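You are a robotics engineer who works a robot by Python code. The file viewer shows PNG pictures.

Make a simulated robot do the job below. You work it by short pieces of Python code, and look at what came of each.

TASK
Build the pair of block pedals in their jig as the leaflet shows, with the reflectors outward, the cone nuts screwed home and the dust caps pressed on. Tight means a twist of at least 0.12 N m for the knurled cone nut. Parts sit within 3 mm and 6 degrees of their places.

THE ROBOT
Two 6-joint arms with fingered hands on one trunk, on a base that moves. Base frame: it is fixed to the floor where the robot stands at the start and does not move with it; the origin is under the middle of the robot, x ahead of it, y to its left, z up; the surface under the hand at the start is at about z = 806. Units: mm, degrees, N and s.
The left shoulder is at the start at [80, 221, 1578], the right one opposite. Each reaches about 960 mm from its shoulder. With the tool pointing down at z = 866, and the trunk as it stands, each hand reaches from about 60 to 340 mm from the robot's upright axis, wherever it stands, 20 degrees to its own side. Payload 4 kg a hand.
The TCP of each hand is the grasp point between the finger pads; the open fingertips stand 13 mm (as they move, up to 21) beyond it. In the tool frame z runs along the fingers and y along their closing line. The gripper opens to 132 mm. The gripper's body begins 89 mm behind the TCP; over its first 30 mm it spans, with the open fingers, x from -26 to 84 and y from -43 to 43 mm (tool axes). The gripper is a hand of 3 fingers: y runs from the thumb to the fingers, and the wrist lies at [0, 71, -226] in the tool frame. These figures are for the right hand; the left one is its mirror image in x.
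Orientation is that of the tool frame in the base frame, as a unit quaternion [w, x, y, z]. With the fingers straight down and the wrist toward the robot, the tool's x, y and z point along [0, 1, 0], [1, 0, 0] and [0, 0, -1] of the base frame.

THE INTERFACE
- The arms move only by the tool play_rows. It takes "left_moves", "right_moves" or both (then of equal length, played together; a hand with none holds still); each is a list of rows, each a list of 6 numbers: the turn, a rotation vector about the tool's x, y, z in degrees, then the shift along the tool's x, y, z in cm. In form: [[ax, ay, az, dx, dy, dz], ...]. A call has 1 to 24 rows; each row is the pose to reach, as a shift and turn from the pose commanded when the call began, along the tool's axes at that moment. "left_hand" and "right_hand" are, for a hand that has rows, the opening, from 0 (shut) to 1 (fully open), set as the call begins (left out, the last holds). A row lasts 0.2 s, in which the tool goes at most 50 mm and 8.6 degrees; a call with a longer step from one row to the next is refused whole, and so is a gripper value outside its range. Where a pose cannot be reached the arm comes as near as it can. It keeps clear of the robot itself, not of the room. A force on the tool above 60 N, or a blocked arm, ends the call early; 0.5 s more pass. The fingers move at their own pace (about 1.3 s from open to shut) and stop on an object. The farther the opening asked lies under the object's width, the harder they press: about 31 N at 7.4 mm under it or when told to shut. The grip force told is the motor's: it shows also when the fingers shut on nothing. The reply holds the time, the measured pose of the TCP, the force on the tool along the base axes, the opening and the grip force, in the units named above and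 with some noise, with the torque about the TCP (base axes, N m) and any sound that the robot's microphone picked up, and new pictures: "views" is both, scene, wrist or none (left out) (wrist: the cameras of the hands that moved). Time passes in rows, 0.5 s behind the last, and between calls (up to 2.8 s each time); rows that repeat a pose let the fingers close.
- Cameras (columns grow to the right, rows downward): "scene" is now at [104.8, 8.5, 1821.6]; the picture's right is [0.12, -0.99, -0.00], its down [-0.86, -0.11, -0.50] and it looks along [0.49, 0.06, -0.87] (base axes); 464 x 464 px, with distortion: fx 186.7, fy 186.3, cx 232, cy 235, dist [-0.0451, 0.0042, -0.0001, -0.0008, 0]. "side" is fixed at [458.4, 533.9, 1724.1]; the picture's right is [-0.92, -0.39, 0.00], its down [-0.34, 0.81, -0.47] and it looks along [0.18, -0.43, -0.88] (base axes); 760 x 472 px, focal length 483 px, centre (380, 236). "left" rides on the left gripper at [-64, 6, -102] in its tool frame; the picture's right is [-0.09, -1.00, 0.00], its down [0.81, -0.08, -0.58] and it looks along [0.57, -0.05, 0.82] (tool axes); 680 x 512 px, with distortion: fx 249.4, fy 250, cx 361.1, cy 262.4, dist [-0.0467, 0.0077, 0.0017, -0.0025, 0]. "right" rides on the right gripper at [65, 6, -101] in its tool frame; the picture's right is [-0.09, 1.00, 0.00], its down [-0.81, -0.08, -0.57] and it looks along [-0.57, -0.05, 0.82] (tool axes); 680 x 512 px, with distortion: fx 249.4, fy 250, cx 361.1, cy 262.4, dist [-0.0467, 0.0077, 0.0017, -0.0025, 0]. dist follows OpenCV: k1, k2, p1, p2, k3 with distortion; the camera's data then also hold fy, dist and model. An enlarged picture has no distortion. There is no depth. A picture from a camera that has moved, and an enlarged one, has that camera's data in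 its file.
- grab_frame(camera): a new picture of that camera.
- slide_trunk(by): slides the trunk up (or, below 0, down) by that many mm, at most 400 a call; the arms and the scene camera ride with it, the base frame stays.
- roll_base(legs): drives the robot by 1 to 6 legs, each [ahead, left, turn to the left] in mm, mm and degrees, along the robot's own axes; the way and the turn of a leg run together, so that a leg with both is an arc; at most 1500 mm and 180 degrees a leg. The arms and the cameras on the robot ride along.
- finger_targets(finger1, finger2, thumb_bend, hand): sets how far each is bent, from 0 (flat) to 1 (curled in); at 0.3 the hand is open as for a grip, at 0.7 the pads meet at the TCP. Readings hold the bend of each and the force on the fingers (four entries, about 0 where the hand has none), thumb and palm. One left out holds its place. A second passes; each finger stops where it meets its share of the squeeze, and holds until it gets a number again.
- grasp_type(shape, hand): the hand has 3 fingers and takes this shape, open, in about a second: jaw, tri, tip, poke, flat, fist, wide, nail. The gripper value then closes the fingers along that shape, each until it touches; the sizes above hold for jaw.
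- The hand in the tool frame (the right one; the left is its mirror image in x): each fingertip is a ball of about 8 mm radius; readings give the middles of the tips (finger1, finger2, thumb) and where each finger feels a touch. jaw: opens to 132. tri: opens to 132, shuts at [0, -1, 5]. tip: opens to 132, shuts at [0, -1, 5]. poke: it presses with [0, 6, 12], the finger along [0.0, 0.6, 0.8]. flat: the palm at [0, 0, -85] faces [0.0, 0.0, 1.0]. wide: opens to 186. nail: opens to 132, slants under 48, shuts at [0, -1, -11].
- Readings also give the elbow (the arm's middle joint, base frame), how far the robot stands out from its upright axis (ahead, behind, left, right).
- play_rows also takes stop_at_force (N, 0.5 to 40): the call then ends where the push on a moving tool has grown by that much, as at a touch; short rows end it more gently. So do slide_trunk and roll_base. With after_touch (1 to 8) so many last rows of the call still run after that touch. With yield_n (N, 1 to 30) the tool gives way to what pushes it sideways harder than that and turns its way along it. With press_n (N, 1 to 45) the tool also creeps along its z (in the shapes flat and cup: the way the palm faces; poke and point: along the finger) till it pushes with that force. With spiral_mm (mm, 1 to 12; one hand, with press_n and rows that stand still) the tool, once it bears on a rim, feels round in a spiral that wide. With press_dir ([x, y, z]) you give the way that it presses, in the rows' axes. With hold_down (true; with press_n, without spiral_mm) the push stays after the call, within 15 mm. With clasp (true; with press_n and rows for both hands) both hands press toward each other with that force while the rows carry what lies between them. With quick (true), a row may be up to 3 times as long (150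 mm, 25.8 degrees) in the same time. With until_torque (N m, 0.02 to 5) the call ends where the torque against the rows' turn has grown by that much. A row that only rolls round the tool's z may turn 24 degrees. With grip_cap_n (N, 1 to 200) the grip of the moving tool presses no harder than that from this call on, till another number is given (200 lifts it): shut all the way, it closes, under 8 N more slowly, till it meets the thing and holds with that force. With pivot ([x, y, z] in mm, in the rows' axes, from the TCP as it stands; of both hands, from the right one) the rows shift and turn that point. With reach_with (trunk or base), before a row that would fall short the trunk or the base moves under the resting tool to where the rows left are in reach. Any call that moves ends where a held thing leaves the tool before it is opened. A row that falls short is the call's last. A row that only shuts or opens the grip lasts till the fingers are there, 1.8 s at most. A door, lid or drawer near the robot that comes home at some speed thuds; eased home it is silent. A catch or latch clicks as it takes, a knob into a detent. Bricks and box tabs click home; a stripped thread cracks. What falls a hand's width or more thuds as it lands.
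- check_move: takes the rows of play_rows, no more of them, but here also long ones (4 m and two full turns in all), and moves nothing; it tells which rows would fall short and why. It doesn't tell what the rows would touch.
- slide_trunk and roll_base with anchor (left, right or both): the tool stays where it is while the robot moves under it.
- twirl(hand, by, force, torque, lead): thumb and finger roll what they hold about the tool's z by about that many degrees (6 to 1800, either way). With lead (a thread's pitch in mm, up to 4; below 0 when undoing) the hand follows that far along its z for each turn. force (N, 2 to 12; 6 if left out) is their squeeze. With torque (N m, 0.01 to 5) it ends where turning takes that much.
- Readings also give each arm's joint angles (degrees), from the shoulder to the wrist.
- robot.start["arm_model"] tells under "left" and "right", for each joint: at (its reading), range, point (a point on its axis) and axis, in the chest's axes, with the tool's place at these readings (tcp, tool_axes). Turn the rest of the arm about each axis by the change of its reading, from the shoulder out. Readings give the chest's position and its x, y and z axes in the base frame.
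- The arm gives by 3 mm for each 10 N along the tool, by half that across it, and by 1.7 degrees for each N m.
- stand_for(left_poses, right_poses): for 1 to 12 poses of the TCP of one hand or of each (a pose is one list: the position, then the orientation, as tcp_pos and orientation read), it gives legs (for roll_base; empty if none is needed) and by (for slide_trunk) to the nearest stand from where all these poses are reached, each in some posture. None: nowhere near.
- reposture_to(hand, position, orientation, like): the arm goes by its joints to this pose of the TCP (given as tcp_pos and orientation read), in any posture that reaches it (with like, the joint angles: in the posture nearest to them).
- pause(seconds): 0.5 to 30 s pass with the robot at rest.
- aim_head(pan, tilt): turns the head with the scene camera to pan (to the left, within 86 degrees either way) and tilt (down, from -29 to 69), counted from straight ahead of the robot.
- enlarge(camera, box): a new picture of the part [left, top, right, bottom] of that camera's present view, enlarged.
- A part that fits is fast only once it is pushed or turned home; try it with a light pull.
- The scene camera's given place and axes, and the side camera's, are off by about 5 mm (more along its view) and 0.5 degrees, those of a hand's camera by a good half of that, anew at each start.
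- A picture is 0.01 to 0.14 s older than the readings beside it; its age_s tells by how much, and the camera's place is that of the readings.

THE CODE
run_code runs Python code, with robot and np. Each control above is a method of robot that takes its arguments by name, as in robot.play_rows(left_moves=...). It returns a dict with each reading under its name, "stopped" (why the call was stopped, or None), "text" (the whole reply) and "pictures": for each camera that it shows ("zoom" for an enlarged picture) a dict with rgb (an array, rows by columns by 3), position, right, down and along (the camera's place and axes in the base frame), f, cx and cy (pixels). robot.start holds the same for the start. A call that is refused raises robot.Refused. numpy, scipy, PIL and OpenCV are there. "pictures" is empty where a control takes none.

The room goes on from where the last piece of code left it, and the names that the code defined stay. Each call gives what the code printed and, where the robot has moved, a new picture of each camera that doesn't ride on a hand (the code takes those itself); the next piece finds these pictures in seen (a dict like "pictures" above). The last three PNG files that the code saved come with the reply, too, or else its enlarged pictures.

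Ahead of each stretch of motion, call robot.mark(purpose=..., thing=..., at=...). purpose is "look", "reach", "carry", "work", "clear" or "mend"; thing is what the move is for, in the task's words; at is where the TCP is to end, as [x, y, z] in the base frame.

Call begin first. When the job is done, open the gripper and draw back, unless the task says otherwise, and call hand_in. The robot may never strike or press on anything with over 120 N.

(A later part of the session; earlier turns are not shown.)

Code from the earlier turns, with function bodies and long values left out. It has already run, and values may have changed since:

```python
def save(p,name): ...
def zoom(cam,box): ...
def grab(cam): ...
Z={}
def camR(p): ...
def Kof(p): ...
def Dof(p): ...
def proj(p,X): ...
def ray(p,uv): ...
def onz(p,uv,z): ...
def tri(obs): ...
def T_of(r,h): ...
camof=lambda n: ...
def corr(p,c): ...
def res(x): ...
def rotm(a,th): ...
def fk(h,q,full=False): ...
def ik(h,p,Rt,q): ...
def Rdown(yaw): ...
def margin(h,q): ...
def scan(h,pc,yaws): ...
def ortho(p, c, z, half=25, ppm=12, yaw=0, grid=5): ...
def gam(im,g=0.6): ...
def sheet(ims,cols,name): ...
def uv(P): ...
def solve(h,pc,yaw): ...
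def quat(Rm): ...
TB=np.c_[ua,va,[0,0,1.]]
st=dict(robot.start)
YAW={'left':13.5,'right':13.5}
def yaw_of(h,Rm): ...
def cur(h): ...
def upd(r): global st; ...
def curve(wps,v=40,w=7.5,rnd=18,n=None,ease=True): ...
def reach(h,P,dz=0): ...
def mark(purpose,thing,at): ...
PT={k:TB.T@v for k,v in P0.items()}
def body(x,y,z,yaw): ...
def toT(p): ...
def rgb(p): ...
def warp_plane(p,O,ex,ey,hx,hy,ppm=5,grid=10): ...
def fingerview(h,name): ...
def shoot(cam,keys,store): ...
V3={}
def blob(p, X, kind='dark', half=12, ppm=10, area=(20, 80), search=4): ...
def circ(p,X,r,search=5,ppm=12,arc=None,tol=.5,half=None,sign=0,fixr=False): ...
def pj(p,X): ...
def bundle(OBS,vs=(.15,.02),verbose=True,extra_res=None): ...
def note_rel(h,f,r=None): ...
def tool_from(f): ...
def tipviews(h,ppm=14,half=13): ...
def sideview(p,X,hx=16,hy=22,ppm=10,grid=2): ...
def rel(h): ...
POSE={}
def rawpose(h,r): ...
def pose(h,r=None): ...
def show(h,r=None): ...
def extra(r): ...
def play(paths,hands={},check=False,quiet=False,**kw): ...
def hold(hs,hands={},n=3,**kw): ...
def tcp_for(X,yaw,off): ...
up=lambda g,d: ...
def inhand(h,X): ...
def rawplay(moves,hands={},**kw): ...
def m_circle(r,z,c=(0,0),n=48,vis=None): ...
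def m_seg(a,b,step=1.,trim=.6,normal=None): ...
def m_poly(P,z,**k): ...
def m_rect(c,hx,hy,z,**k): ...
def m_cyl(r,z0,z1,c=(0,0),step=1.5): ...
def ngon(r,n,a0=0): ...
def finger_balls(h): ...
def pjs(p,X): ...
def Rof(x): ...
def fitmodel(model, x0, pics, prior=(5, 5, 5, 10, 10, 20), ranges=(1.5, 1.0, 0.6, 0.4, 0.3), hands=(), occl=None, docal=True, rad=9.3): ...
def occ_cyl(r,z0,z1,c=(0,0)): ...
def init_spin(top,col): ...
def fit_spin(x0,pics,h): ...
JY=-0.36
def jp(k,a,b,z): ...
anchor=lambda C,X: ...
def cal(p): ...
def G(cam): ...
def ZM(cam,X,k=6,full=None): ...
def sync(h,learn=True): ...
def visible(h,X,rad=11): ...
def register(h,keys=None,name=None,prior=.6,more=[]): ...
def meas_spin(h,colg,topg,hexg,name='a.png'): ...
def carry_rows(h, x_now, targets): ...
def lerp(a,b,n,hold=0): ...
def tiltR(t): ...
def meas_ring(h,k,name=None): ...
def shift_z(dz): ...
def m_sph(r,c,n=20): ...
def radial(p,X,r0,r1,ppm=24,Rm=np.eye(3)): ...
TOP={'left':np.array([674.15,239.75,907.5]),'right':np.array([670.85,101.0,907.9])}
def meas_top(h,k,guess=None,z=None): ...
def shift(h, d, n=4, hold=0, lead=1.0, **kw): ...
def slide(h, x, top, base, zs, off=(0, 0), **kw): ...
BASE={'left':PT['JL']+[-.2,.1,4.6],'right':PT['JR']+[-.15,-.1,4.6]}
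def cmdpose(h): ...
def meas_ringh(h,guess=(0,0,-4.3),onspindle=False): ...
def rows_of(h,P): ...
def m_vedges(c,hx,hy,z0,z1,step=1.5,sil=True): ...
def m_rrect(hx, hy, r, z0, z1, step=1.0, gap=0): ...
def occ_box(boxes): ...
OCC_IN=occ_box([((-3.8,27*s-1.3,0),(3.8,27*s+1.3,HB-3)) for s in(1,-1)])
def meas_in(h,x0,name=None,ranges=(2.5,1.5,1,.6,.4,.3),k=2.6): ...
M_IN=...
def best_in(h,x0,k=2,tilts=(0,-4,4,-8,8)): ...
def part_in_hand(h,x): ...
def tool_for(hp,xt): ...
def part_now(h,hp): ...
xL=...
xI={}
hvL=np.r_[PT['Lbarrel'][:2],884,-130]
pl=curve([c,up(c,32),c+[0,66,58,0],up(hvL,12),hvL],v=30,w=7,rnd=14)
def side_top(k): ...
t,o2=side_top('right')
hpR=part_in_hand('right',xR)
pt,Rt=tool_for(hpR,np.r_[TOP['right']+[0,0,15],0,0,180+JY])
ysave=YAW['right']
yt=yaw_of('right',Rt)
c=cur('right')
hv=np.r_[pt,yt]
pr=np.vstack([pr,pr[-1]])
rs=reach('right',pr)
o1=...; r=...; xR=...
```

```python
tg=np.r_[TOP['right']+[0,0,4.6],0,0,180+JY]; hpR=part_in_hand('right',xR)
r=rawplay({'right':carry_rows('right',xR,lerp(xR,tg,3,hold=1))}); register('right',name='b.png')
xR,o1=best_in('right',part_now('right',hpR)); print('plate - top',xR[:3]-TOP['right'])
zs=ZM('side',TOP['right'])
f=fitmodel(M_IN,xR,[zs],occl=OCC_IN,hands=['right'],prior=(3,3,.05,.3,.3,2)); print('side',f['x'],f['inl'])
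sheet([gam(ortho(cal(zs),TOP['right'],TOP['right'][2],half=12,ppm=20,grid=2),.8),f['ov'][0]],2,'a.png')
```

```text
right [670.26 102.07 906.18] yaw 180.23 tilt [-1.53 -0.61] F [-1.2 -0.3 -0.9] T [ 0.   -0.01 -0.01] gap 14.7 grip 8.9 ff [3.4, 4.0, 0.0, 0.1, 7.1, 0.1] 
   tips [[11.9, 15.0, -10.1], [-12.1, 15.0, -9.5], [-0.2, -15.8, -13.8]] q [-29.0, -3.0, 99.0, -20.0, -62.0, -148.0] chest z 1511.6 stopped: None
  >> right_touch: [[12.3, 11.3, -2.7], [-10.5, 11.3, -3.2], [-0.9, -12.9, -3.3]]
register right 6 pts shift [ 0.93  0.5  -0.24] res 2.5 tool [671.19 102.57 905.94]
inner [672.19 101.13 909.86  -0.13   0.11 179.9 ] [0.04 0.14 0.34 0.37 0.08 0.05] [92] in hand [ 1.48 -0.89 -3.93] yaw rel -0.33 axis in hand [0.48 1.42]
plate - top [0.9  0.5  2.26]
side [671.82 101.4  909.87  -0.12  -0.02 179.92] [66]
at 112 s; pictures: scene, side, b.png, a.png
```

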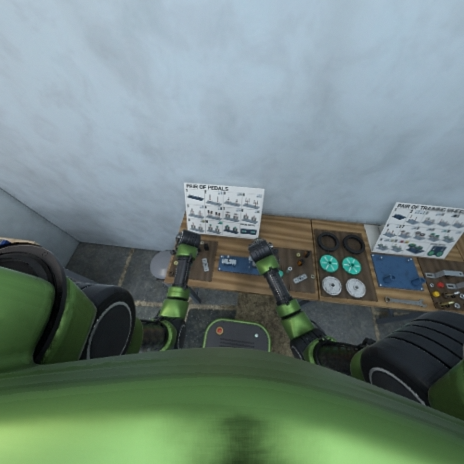

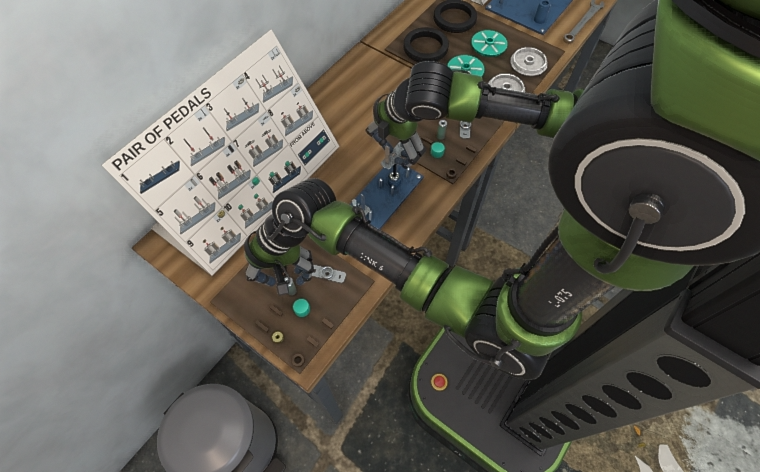

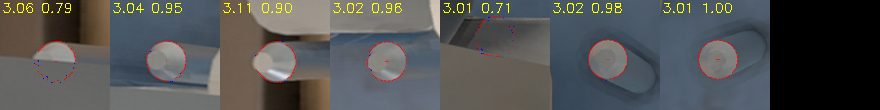

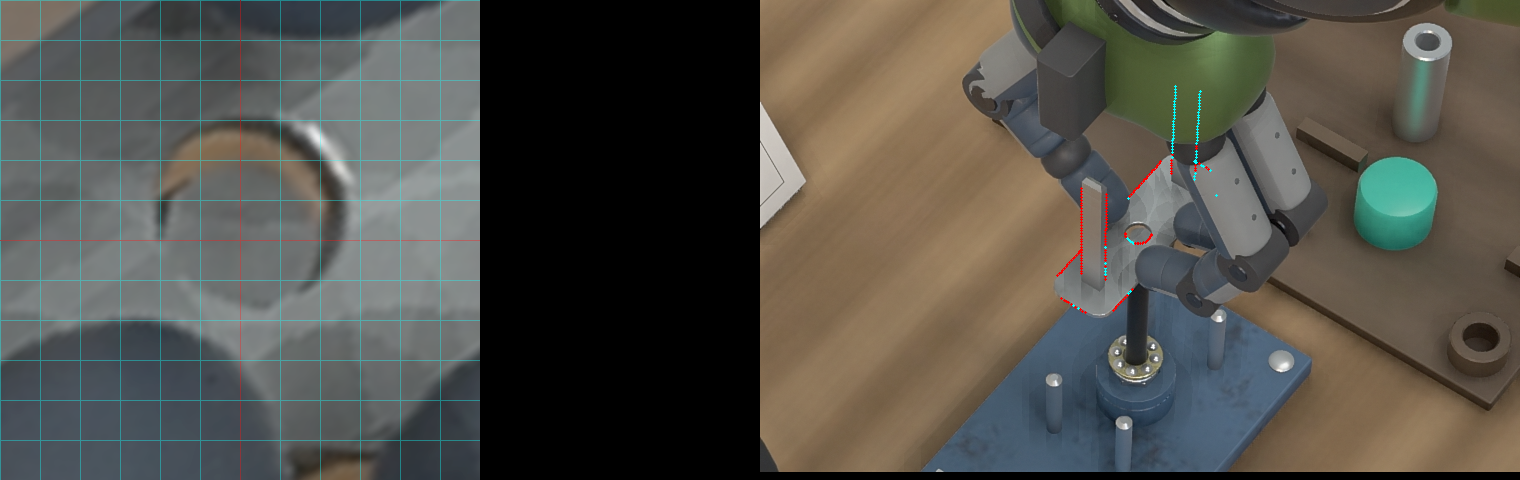

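```python
x=xR.copy(); x[:2]=[671.95,101.2]
zs=[910.1,910]+list(np.arange(908.5,901,-2))+list(np.linspace(898,849,11))+[846,843.5,841,839,837.5,836]
mark('carry','right inner plate',PT['JR']+[0,0,7]); hpR=part_in_hand('right',xR)
r=slide('right',x,TOP['right'],BASE['right'],zs,stop_at_force=3); register('right')
xR,o1=best_in('right',part_now('right',hpR)); print('plate - base',xR[:3]-BASE['right'])
sheet([o1,rgb(ZM('side',xR[:3]+[0,0,20]))],2,'a.png')
```

```text
right [670.99 101.74 834.19] yaw 180.06 tilt [-1.54 -0.63] F [-0.1  0.1 -1. ] T [ 0.03  0.03 -0.02] gap 16.0 grip 8.7 ff [3.3, 4.0, 0.1, 0.0, 7.0, 0.1] 
   tips [[11.6, 15.7, -9.8], [-11.4, 15.8, -10.1], [-0.3, -15.2, -14.8]] q [-29.0, -2.0, 86.0, -23.0, -51.0, -143.0] chest z 1511.5 stopped: stopped in row 23 (right hand): the force on the tool changed by as much as was asked; the commanded pose now lies on the row's line, as far along as the tool got
  >> right_touch: [[12.5, 10.7, -3.1], [-10.1, 10.5, -2.9], [-0.7, -12.8, -4.1]]
  >> stopped in row 23 (right hand): the force on the tool changed by as much as was asked; the commanded pose now lies on the row's line, as far along as the tool got
register right 5 pts shift [0.44 0.9  0.41] res 0.6 tool [671.43 102.64 834.6 ]
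inner [672.12 101.09 839.25   0.2    0.24 179.43] [0.05 0.14 0.39 0.45 0.08 0.08] [67] in hand [ 1.61 -0.56 -4.65] yaw rel -0.63 axis in hand [0.83 1.3 ]
plate - base [1.19 0.45 7.39]
at 117 s; pictures: scene, side, a.png
```

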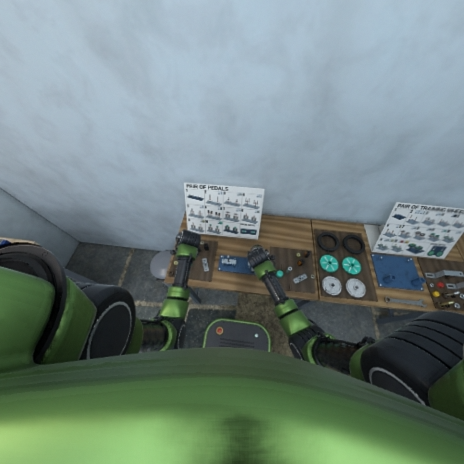

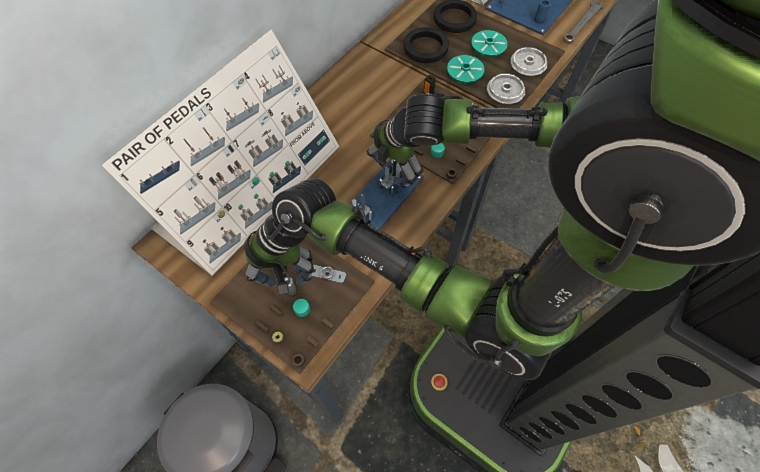

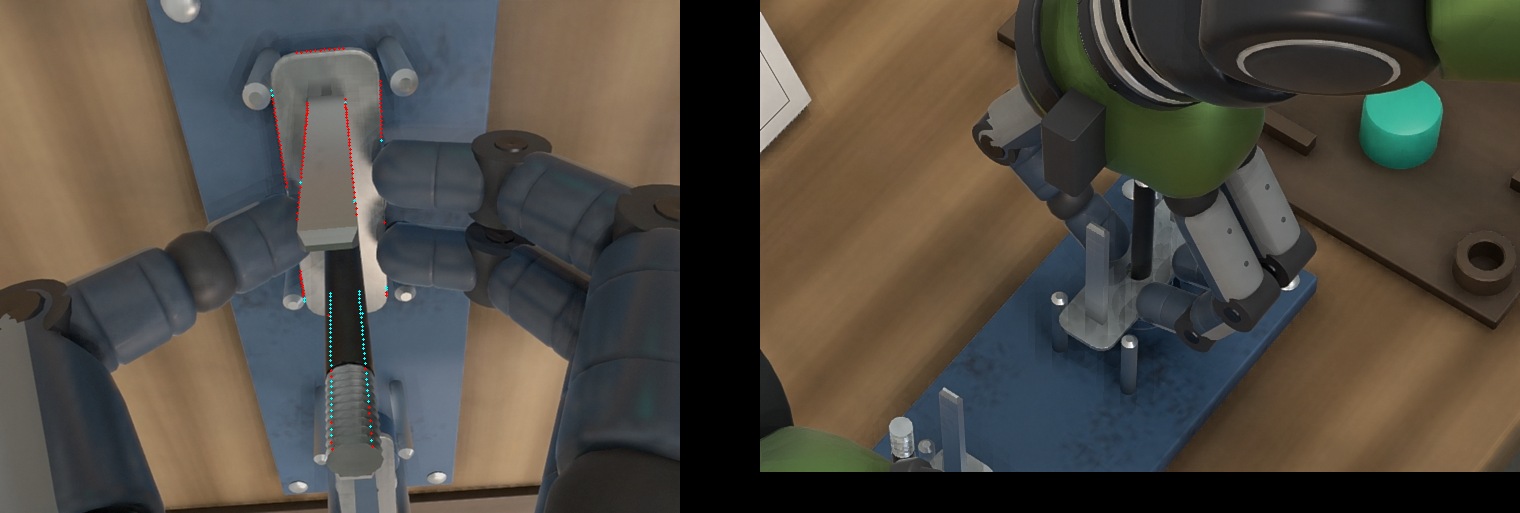

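```python
mark('clear','right inner plate',cur('right'))
r=upd(robot.grasp_type(shape='tip',hand='right')); extra(r); sync('right'); register('right')
xI['right'],o1=best_in('right',xR); print('plate - base',xI['right'][:3]-BASE['right'])
t,o2=meas_top('right','right'); TOP['right']=t
sync('left')
M_BA=[m_circle(8.95,-.5,n=72,vis='far'),m_circle(5.1,0,n=48),m_cyl(8.95,-48,-2,step=1),m_circle(8.95,-49.5,n=72,vis='near')]
def best_fit(h,model,x0,k=3,dz=0,tilts=(0,),good=80,label='',occl=None,prior=(5,5,5,10,10,20),ranges=(2.5,1.5,1,.6,.4,.3),pics=None,rad=9.3):
    x0=np.array(x0,float); z=pics or [ZM(h,x0[:3]+[0,0,dz],k=k)]; best=None; Rm=POSE[h][1]
    for t in tilts:
        x1=x0.copy(); x1[3:5]+=t*Rm[:2,0]
        f=fitmodel(model,x1,z,hands=[h],occl=occl,ranges=ranges,prior=prior,rad=rad)
        if best is None or f['inl'][0]>best['inl'][0]: best=f
        if best['inl'][0]>good: break
    x=best['x']; print(label,x,best['sd'],best['inl'],'in hand',inhand(h,x[:3]),'yaw rel',((x[5]-YAW[h]+90)%180-90).round(2),'axis in hand',np.degrees(Rm.T@Rof(x)[:,2])[:2]); return x,best['ov'][0]
xb,o3=best_fit('left',M_BA,[*PT['Lbarrel'],0,0,0],k=4,dz=-20,label='barrel',prior=(5,5,5,10,10,.01)); print(PT['Lbarrel'])
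sheet([o1,o3],2,'a.png')
```

```text
register right 6 pts shift [0.46 0.87 0.33] res 0.5 tool [671.47 102.8  834.74]
inner [671.5  101.15 839.44  -0.37  -0.06 179.65] [0.03 0.14 0.28 0.46 0.07 0.07] [74] in hand [ 1.7   0.11 -4.67] yaw rel -0.43 axis in hand [0.24 1.59]
plate - base [0.57 0.51 7.58]
top [670.79  97.01 907.6   -0.    -0.    -0.74] [37] r 4.0093778229025245 from seat [-0.28 -3.72 80.34]
barrel [682.15 443.45 863.27  -1.22  -1.47  -0.  ] [0.16 0.13 0.32 0.11 0.13 0.01] [80] in hand [-1.92  0.84 19.61] yaw rel -50.14 axis in hand [-1.94  0.13]
[685.51 439.5  855.29]
at 118 s; pictures: scene, side, a.png
```

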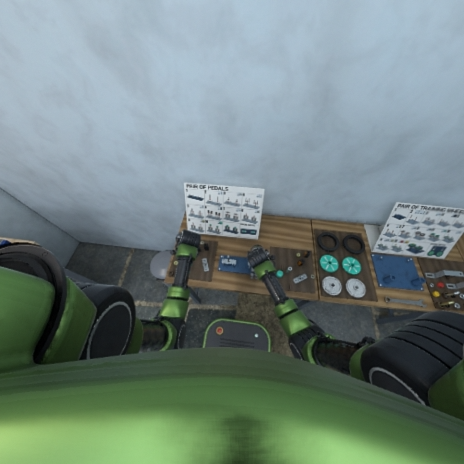

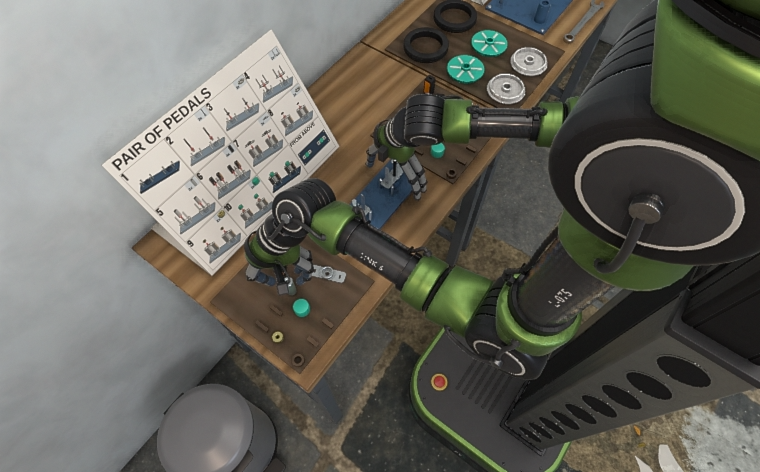

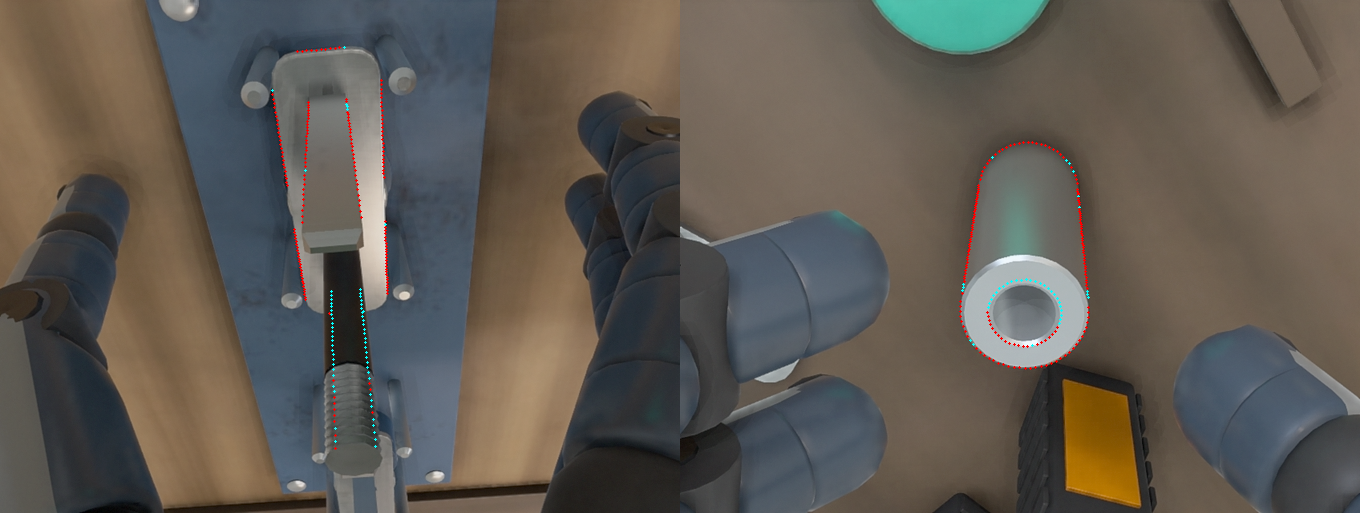

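```python
TOP['right']=np.array([671.3,100.6,907.6]); t,o2=side_top('right'); 
zb=ZM('left',PT['Lbarrel']-[0,0,20],k=4)
for R_,L_ in((9.45,49),(9.45,50),(9.5,49.5),(9.4,49.5)):
    M_BA=[m_circle(R_,-.5,n=72,vis='far'),m_circle(R_-.5,0,n=72,vis='near'),m_circle(5.2,0,n=48,vis='near'),m_cyl(R_,-48,-2,step=1),m_circle(R_,-L_+.5,n=72,vis='near')]
    xb,o3=best_fit('left',M_BA,[*PT['Lbarrel'],0,0,0],pics=[zb],label='barrel %s %s'%(R_,L_),prior=(5,5,5,10,10,.01))
sheet([o3,o2],2,'a.png')
```

```text
side top right [673.56 103.56 907.6 ] 4.032263864479604
barrel 9.45 49 [685.85 440.67 855.31   0.06   0.24   0.  ] [0.11 0.09 0.27 0.09 0.09 0.01] [80] in hand [ 2.7   0.59 27.57] yaw rel -50.14 axis in hand [0.2  0.01]
barrel 9.45 50 [684.74 441.5  856.67  -0.97  -1.11   0.  ] [0.13 0.11 0.33 0.1  0.11 0.01] [65] in hand [ 1.31  0.66 26.21] yaw rel -50.14 axis in hand [-1.5   0.09]
barrel 9.5 49.5 [685.98 440.58 854.84  -0.12   0.02   0.  ] [0.14 0.11 0.29 0.11 0.12 0.01] [78] in hand [ 2.86  0.57 28.04] yaw rel -50.14 axis in hand [-0.09  0.02]
barrel 9.4 49.5 [685.01 441.29 856.74  -0.48  -0.47   0.  ] [0.16 0.13 0.31 0.12 0.14 0.01] [71] in hand [ 1.65  0.64 26.14] yaw rel -50.14 axis in hand [-0.69  0.06]
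at 118 s; pictures: a.png
```

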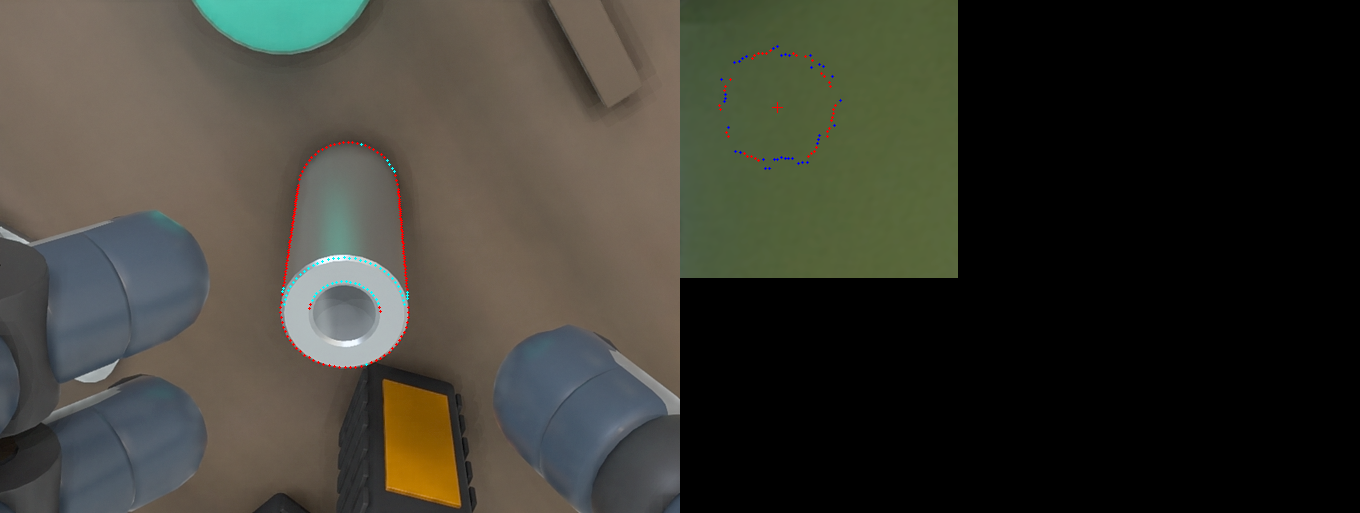

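```python
LB=49.3
M_BA=[m_circle(9.47,-.5,n=72,vis='far'),m_circle(5.1,0,n=48,vis='far'),m_cyl(9.47,-48,-2,step=1),m_circle(9.47,-LB+.5,n=96,vis='near')]
xb,o3=best_fit('left',M_BA,[*PT['Lbarrel'],0,0,0],pics=[zb],label='barrel',prior=(5,5,5,10,10,.01))
gL=tcp_for([*PT['Lbarrel'][:2]*.5+xb[:2]*.5,835.3],-130,[0,2,4.7]); pl=curve([cur('left'),up(gL,25),gL],v=12,n=7)
c=cur('right'); hvR=np.r_[PT['Rbarrel'][:2],884,150]
pr=curve([c,up(c,32),c+[0,-66,58,0],up(hvR,12),hvR],v=28,w=7,rnd=14); print(reach('right',pr))
mark('reach','barrels',gL)
r=play({'left':pl,'right':pr},hands={'right':36/132})
xb,o1=best_fit('left',M_BA,[*PT['Lbarrel'],0,0,0],k=3,dz=-20,label='barrel L',prior=(5,5,5,3,3,.01))
xbR,o2=best_fit('right',M_BA,[*PT['Rbarrel'],0,0,0],k=4,dz=-20,label='barrel R',prior=(5,5,5,3,3,.01))
t,o3=side_top('right')
sheet([o1,o2],2,'a.png'); save({'rgb':o3},'b.png')
```

```text
barrel [685.73 440.77 855.45  -0.14   0.     0.  ] [0.17 0.13 0.33 0.12 0.14 0.01] [80] in hand [ 2.54  0.59 27.44] yaw rel -50.14 axis in hand [-0.11  0.01]
28/5 25/5 20/5 15/5 17/5 22/5 26/5 29/5 32/5 33/5
left [685.97 440.14 840.15] yaw -129.83 tilt [-0.18 -0.1 ] F [0.3 0.4 0.2] T [ 0.03  0.05 -0.04] gap 35.6 grip 0.1 ff [0.0, 0.1, 0.0, 0.0, 0.0, 0.1] 
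   tips [[-11.8, 26.4, 5.7], [12.0, 26.0, 4.3], [0.2, -26.6, 3.9]] q [2.0, -4.0, 88.0, -33.0, -60.0, -121.0] chest z 1511.6 stopped: None
   miss [-0.94 -1.53  0.15  0.17]
right [657.95 -75.95 884.57] yaw 150.05 tilt [-0.19 -0.07] F [ 0.8  0.5 -0.2] T [-0.01  0.03  0.02] gap 37.3 grip 0.0 ff [0.1, 0.0, 0.0, 0.0, 0.0, 0.0] 
   tips [[12.1, 25.4, 4.7], [-11.9, 25.9, 5.1], [-0.1, -26.5, 4.5]] q [-6.0, -10.0, 102.0, -25.0, -60.0, -138.0] chest z 1511.6 stopped: None
   miss [-0.53 -0.53  0.57  0.05]
barrel L [684.88 439.38 855.61  -0.06   0.27  -0.  ] [0.17 0.13 0.22 0.13 0.16 0.01] [89] in hand [ -0.37   1.33 -15.46] yaw rel -50.17 axis in hand [ 0.09 -0.03]
barrel R [657.89 -77.14 856.01   0.42  -0.34  -0.  ] [0.12 0.17 0.36 0.14 0.1  0.01] [87] in hand [ 0.99 -0.61 28.56] yaw rel 29.95 axis in hand [0.69 0.21]
side top right [671.34 100.67 907.6 ] 4.009091419234772
at 121 s; pictures: scene, side, a.png, b.png
```

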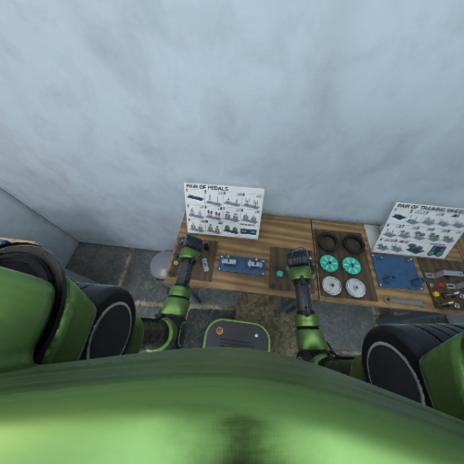

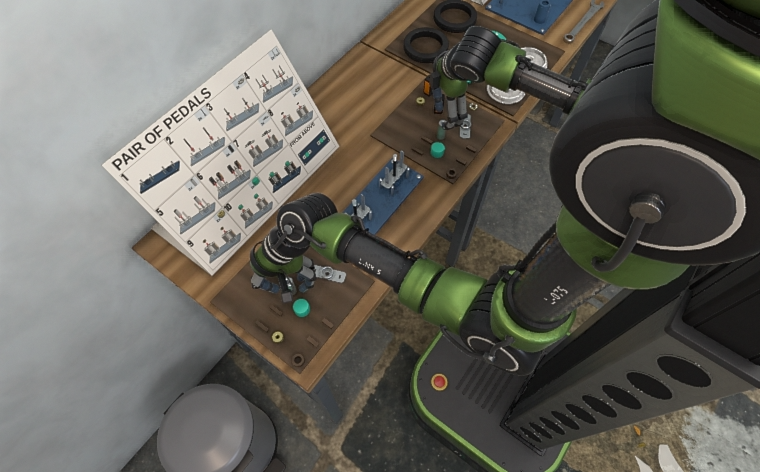

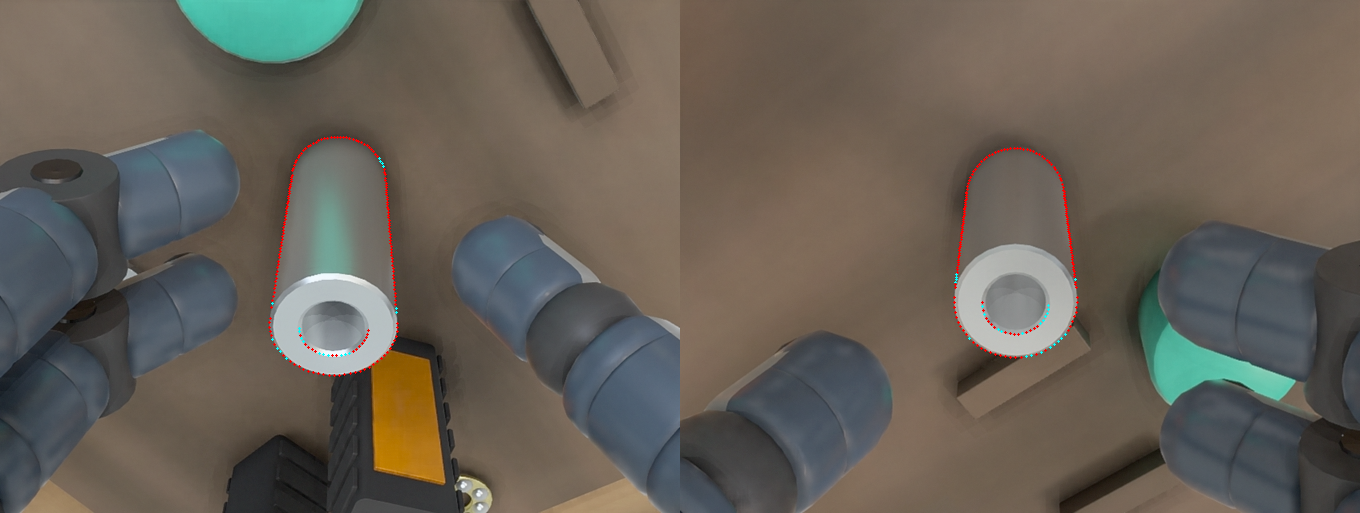

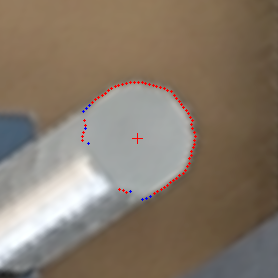

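```python
TOP['right']=t
gR=tcp_for([*xbR[:2]*.6+PT['Rbarrel'][:2]*.4,838],150,[0,2,4.7]); pr=curve([cur('right'),up(gR,22),gR],v=12,n=7)
r=rawplay({'left':[[0]*6]*7,'right':rows_of('right',pr)},hands={'left':0},grip_cap_n=10)
xb,o1=best_fit('left',M_BA,xb,k=3,dz=-20,label='barrel L',prior=(5,5,5,5,5,.01),tilts=(0,-3,3))
xbR,o2=best_fit('right',M_BA,xbR,k=3,dz=-20,label='barrel R',prior=(5,5,5,3,3,.01))
sheet([o1,o2],2,'a.png')
```

```text
left [685.67 440.08 840.65] yaw -129.83 tilt [-0.19 -0.1 ] F [1.  0.9 0.5] T [ 0.   -0.01  0.01] gap 8.1 grip 7.5 ff [3.8, 2.8, 0.0, 0.0, 6.5, 0.0] 
   tips [[-11.7, 11.7, 4.7], [11.7, 12.6, 5.1], [0.2, -12.3, 4.2]] q [2.0, -4.0, 88.0, -33.0, -60.0, -121.0] chest z 1511.6 stopped: None
right [660.76 -77.61 841.8 ] yaw 150.09 tilt [-0.19 -0.02] F [0.2 0.7 0. ] T [ 0.01  0.02 -0.03] gap 37.2 grip 0.0 ff [0.0, 0.0, 0.0, 0.1, 0.0, 0.0] 
   tips [[12.1, 25.4, 4.7], [-11.9, 25.9, 5.1], [-0.1, -26.5, 4.5]] q [-5.0, -9.0, 94.0, -27.0, -54.0, -135.0] chest z 1511.6 stopped: None
  >> left_touch: [[-6.5, 7.5, 5.7], [6.7, 9.1, 5.4], [0.1, -6.0, 4.0]]
barrel L [683.24 437.35 856.21   1.62  -1.65  -0.  ] [0.22 0.2  0.3  0.18 0.18 0.01] [84] in hand [ -0.14   3.71 -15.55] yaw rel -50.17 axis in hand [-0.31  2.49]
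barrel R [658.12 -76.32 855.59   0.42  -0.17  -0.  ] [0.12 0.19 0.26 0.17 0.12 0.01] [91] in hand [  0.22   2.97 -13.78] yaw rel 29.91 axis in hand [0.56 0.09]
at 123 s; pictures: scene, side, a.png
```

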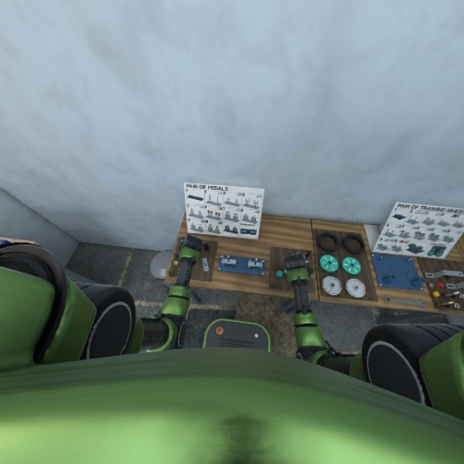

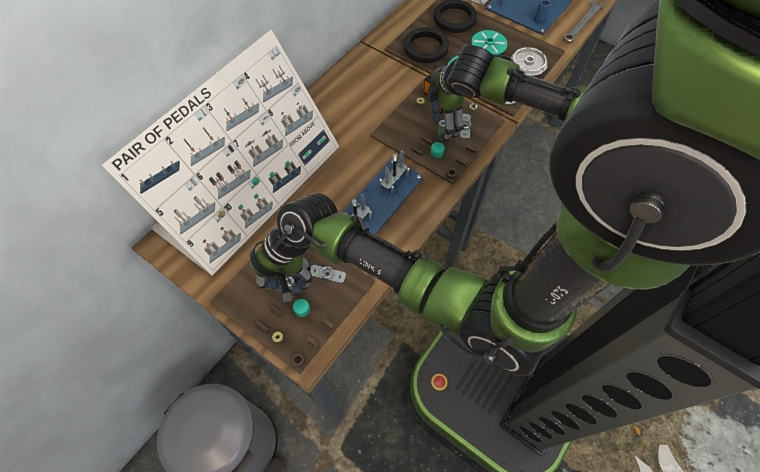

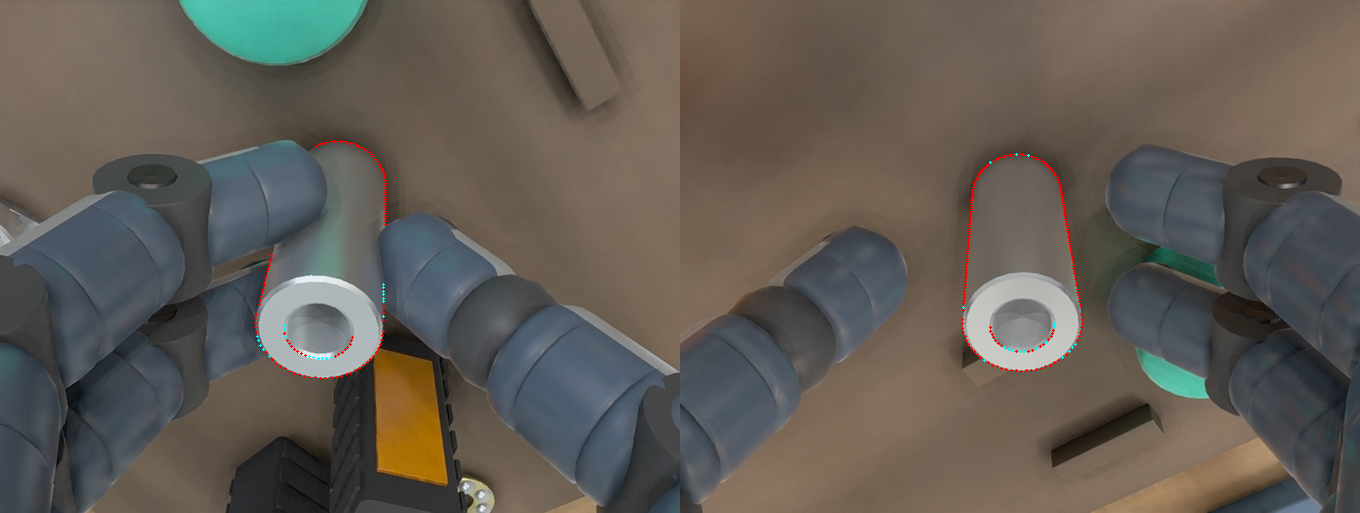

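```python
def hover_for(h,hp,X,yaw):
    # tool pose (x,y,z,yaw), tilt that stands a round part upright at X with the tool at this yaw
    a=Rdown(yaw)@hp[1][:,2]; t=np.degrees(a[:2]); Rt=tiltR(t)@Rdown(yaw); return np.r_[np.array(X)-Rt@hp[0],yaw],tuple(t)
hpL=part_in_hand('left',xb)
hv,tl=hover_for('left',hpL,TOP['left']+[0,0,LB+13],-180.3); print(hv,tl)
c=cur('left'); pl=curve([c,up(c,50),np.r_[hv[0]+3,310,hv[2]+6,-165],up(hv,6),hv],v=32,w=7,rnd=26); pl=np.vstack([pl,pl[-1]]); print(len(pl),reach('left',pl))
mark('carry','left barrel',PT['JL']+[0,0,45])
TILT={'left':tl}; rl=rows_of('left',pl); TILT={}
YAW['left']=-180
r=rawplay({'left':rl,'right':[[0]*6]*len(rl)},hands={'right':0},grip_cap_n=10)
register('left')
xb,o1=best_fit('left',M_BA,part_now('left',hpL)*[1,1,1,1,1,0],k=3,dz=-25,label='barrel L',prior=(5,5,5,5,5,.01),tilts=(0,-3,3))
bot=xb[:3]+Rof(xb)@[0,0,-LB]; print('bottom - top',bot-TOP['left'])
sheet([o1,rgb(ZM('side',TOP['left']))],2,'a.png')
```

```text
[ 674.84  240.53  954.24 -180.3 ] (np.float64(-2.4918096676712933), np.float64(0.3242417151324304))
12 49/5 45/5 41/5 37/5 32/5 28/5 24/5 21/5 18/5 16/5 15/5 15/5
left [675.95 240.8  954.24] yaw -180.24 tilt [-2.51  0.25] F [ 0.1 -0.7 -0.9] T [0.01 0.   0.03] gap 9.0 grip 9.2 ff [4.8, 3.9, 0.0, 0.0, 8.3, 0.0] 
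   tips [[-11.7, 11.7, 4.7], [11.7, 12.6, 5.1], [0.2, -12.3, 4.2]] q [-22.0, -4.0, 108.0, -14.0, -70.0, -157.0] chest z 1511.6 stopped: None
right [660.71 -77.8  841.68] yaw 150.08 tilt [-0.19 -0.  ] F [-0.4 -0.8 -0.8] T [0. 0. 0.] gap 12.3 grip 9.5 ff [2.9, 5.7, 0.0, 0.0, 7.2, 0.0] 
   tips [[11.9, 11.3, 4.3], [-12.2, 14.0, 5.4], [0.4, -12.6, 3.1]] q [-5.0, -9.0, 94.0, -27.0, -54.0, -135.0] chest z 1511.6 stopped: None
  >> left_touch: [[-6.6, 7.6, 5.4], [6.5, 9.0, 4.2], [0.0, -6.0, 4.2]]
  >> right_touch: [[5.9, 9.6, 3.8], [-7.6, 9.9, 5.0], [-0.6, -6.5, 2.6]]
register left 6 pts shift [-1.35 -0.39 -0.03] res 2.2 tool [674.61 240.41 954.21]
barrel L [671.63 240.33 969.67  -0.21   0.1    0.  ] [0.05 0.31 0.32 0.25 0.1  0.01] [68] in hand [  0.03   3.65 -15.31] yaw rel 0.24 axis in hand [-0.45  2.41]
bottom - top [-0.28 -0.45 12.72]
at 126 s; pictures: scene, side, a.png
```

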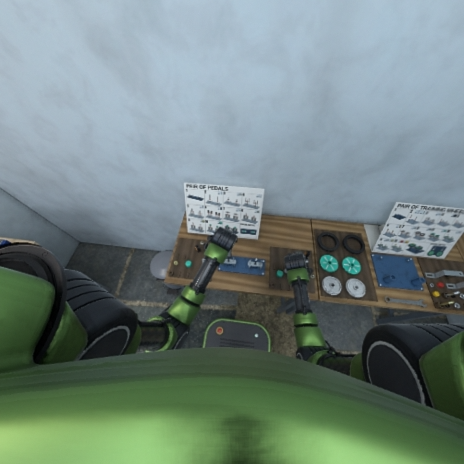

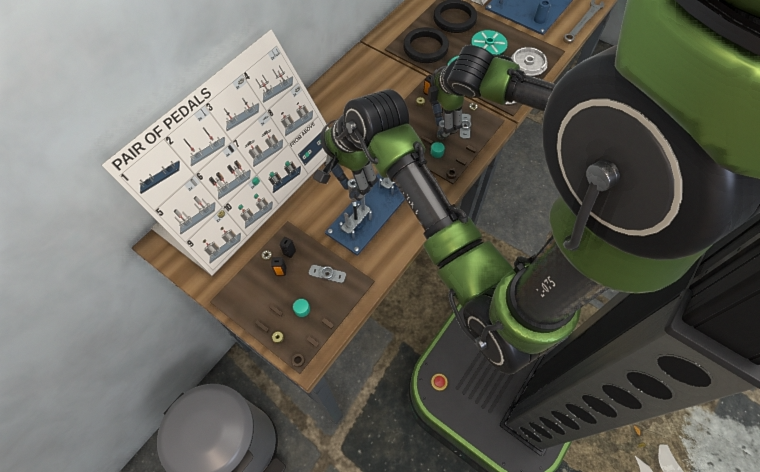

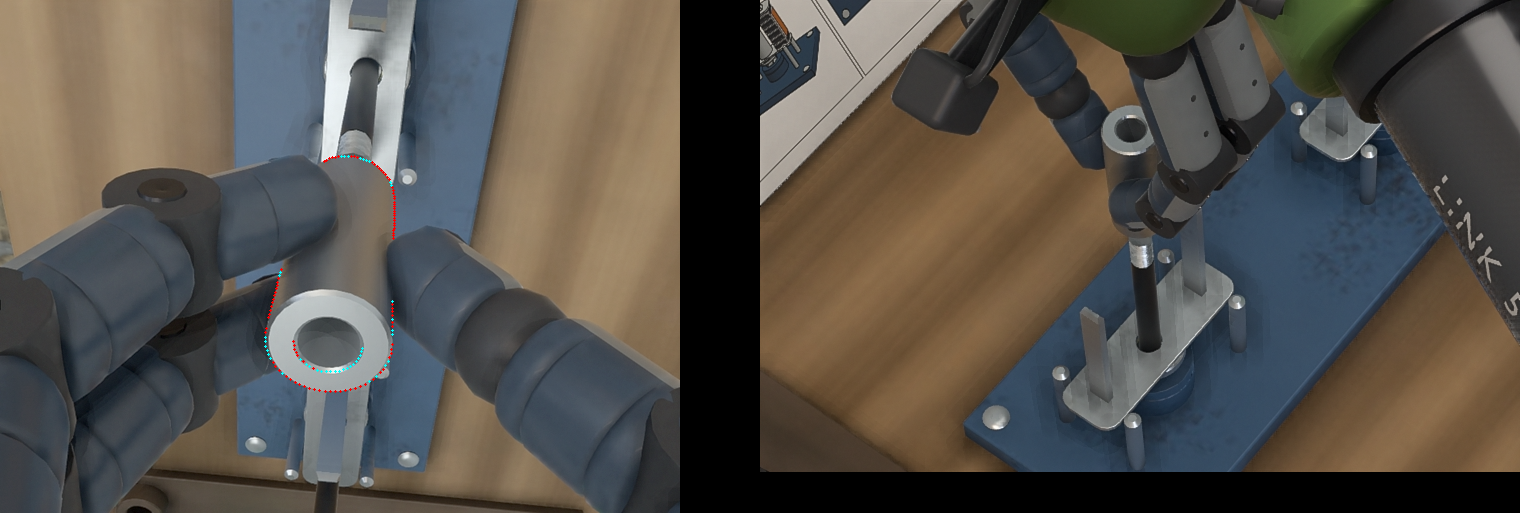

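```python
zs=[917,913,910.5,908.5,906.5,904.5,902]+list(np.linspace(898,846,12))+[842.5,840,838,836.5]
hpL=part_in_hand('left',xb)
r=slide('left',bot,TOP['left'],BASE['left'],zs,stop_at_force=3); register('left')
xb,o1=best_fit('left',M_BA,part_now('left',hpL)*[1,1,1,1,1,0],k=3,dz=-25,label='barrel L',prior=(5,5,5,5,5,.01),tilts=(0,-3,3))
bot=xb[:3]+Rof(xb)@[0,0,-LB]; print('bottom',bot,bot-BASE['left'])
sheet([o1,rgb(ZM('side',xb[:3]))],2,'a.png')
```

```text
left [676.07 240.94 872.84] yaw -180.35 tilt [-2.56  0.27] F [ 0.6 -0.2  2.1] T [0.03 0.02 0.  ] gap 9.4 grip 8.4 ff [4.9, 4.2, 0.0, 0.0, 8.1, 0.1] 
   tips [[-11.7, 11.7, 4.7], [12.1, 12.7, 4.0], [0.2, -12.3, 4.2]] q [-22.0, -4.0, 95.0, -16.0, -56.0, -153.0] chest z 1511.6 stopped: stopped in row 23 (left hand): the force on the tool changed by as much as was asked; the commanded pose now lies on the row's line, as far along as the tool got
  >> left_touch: [[-7.0, 8.5, 5.2], [7.7, 7.4, 3.9], [-0.8, -6.1, 4.3]]
  >> right_touch: [[6.2, 8.4, 4.0], [-8.2, 10.3, 4.9], [-1.7, -5.7, 2.9]]
  >> stopped in row 23 (left hand): the force on the tool changed by as much as was asked; the commanded pose now lies on the row's line, as far along as the tool got
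register left 4 pts shift [-1.44 -0.12  0.01] res 1.1 tool [674.63 240.82 872.84]
barrel L [672.2  241.26 888.86  -1.38   1.16  -0.  ] [0.04 0.28 0.29 0.36 0.13 0.01] [67] in hand [ -0.49   3.15 -15.89] yaw rel 0.35 axis in hand [-1.64  1.41]
bottom [671.2  240.07 839.59] [-0.59 -0.71  7.73]
at 131 s; pictures: scene, side, a.png
```

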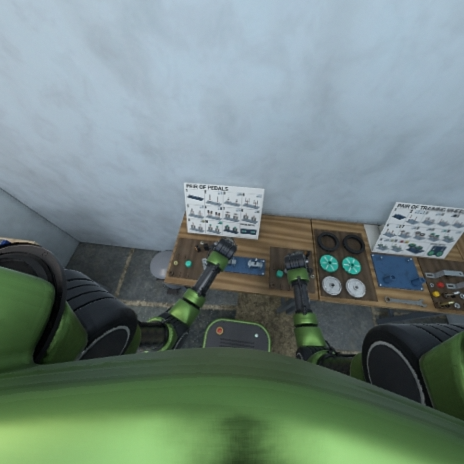

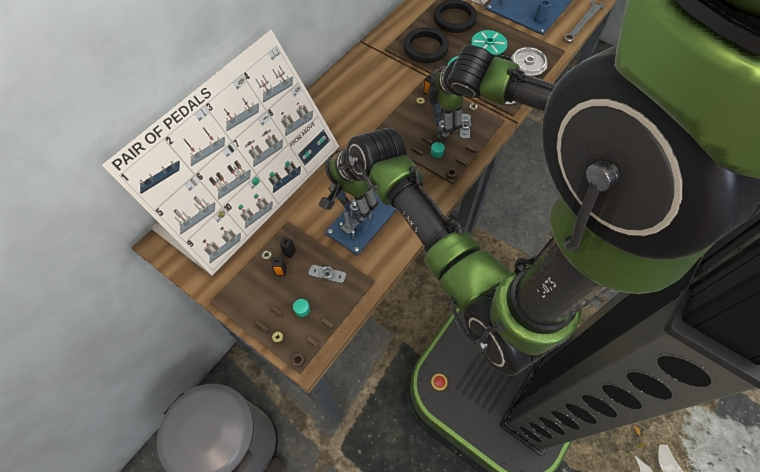

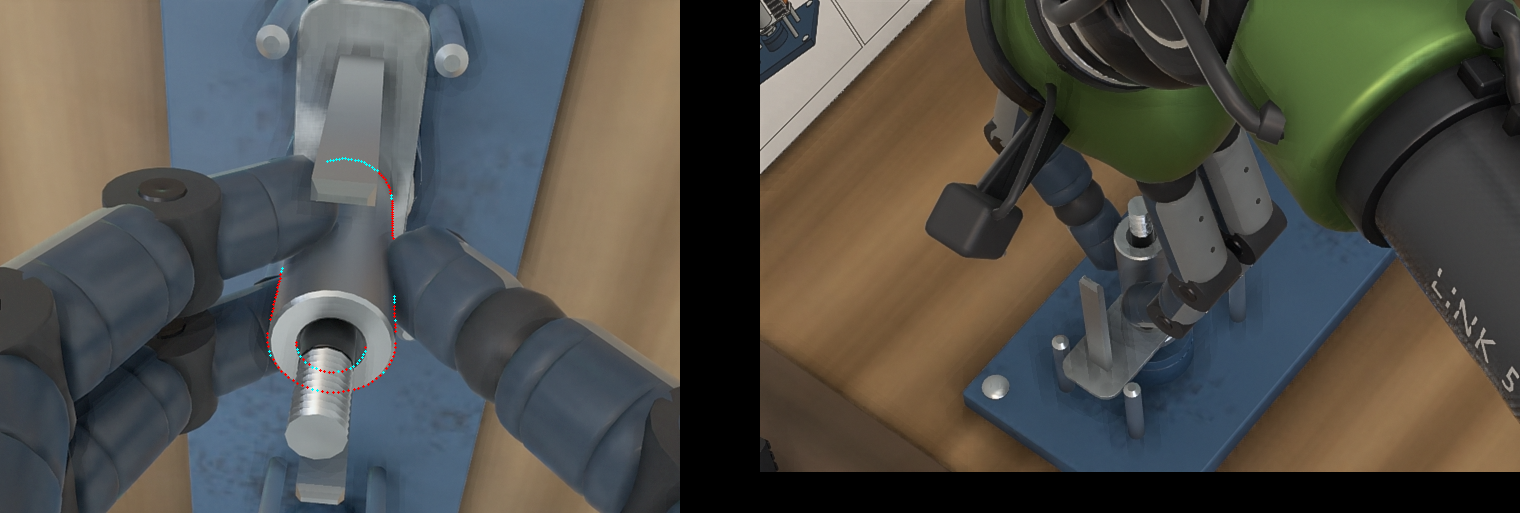

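```python
def rs1(h,X,yaw,dz):
    c=TB.T@np.array(st['chest position']); A=TB.T@np.array(st['chest axes']).T
    pc=A.T@(np.array(X,float)-c-[0,0,dz]); q,ok=solve(h,pc,yaw+.4); m=margin(h,q); return ('%3d/%d'%(m.min(),m.argmin()) if ok else '  xx ')+'(e%d)'%q[2]
print(st['chest position'],st['trunk travel left (down, up)'])
for nm,X,yw,zz in(('JR left slot',PT['JR']+[0,27,0],0,(864,895,925)),('JL left slot',PT['JL']+[0,27,0],0,(864,895,925)),('Rblk2',PT['Rblk2'],-4.5,(831.5,850,870)),('Rblk1',PT['Rblk1'],31.5,(836,860,885))):
    for dz in(-15,0,20,40,60,72): print(nm,dz,[rs1('right',[X[0],X[1],z],yw,dz) for z in zz])
PT['Lblk2']=PT['Lblk2']+[.6,.7,0]
M_BL=None
zb1=ZM('left',PT['Lblk1'],k=4)
ims=[gam(ortho(cal(p),PT[k],856.7,half=18,ppm=12,yaw=y,grid=2),.5) for p,k,y in((Z['l1']['T'],'Lblk1',37.5),(Z['l1']['T'],'Lblk2',-79.5),(Z['r1']['T'],'Rblk1',31.5),(V3['right','Rblk1'],'Rblk1',31.5),(Z['r1']['T'],'Rblk2',-4.5),(V3['right','Rblk2'],'Rblk2',-4.5))]
sheet(ims,3,'a.png')
```

```text
[239.3, 100.1, 1511.6] [-765.0, 75.0]
JR left slot -15 [' -6/4(e65)', '-11/4(e71)', '-16/4(e77)']
JR left slot 0 [' -3/4(e61)', ' -9/4(e68)', '-14/4(e74)']
JR left slot 20 ['  0/4(e56)', ' -5/4(e64)', '-11/4(e70)']
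JR left slot 40 ['  4/4(e50)', ' -2/4(e59)', ' -7/4(e66)']
JR left slot 60 ['  9/4(e43)', '  1/4(e53)', ' -4/4(e62)']
JR left slot 72 [' 12/4(e37)', '  4/4(e50)', ' -1/4(e59)']
JL left slot -15 ['  7/4(e39)', '  0/4(e49)', ' -4/4(e56)']
JL left slot 0 [' 11/4(e32)', '  3/4(e44)', ' -2/4(e53)']
JL left slot 20 ['  xx (e13)', '  8/4(e37)', '  1/4(e48)']
JL left slot 40 ['  xx (e25)', ' 14/4(e26)', '  5/4(e41)']
JL left slot 60 ['  xx (e25)', '  xx (e28)', ' 11/4(e33)']
JL left slot 72 ['  xx (e25)', '  xx (e25)', ' 15/4(e25)']
Rblk2 -15 ['  8/4(e28)', '  2/4(e38)', ' -2/4(e45)']
Rblk2 0 ['  xx (e0)', '  7/4(e30)', '  0/4(e40)']
Rblk2 20 ['  xx (e25)', '  xx (e28)', '  7/4(e30)']
Rblk2 40 ['  xx (e25)', '  xx (e25)', '  xx (e28)']
Rblk2 60 ['  xx (e25)', '  xx (e25)', '  xx (e25)']
Rblk2 72 ['  xx (e25)', '  xx (e25)', '  xx (e25)']
Rblk1 -15 ['  1/4(e61)', ' -2/4(e67)', ' -6/4(e72)']
Rblk1 0 ['  4/4(e57)', '  0/4(e64)', ' -3/4(e69)']
Rblk1 20 ['  8/4(e51)', '  3/4(e58)', '  0/4(e65)']
Rblk1 40 [' 13/4(e44)', '  7/4(e53)', '  3/4(e60)']
Rblk1 60 [' 18/4(e35)', ' 12/4(e46)', '  6/4(e54)']
Rblk1 72 [' 23/4(e26)', ' 15/4(e41)', '  9/4(e50)']
at 131 s; pictures: a.png
```

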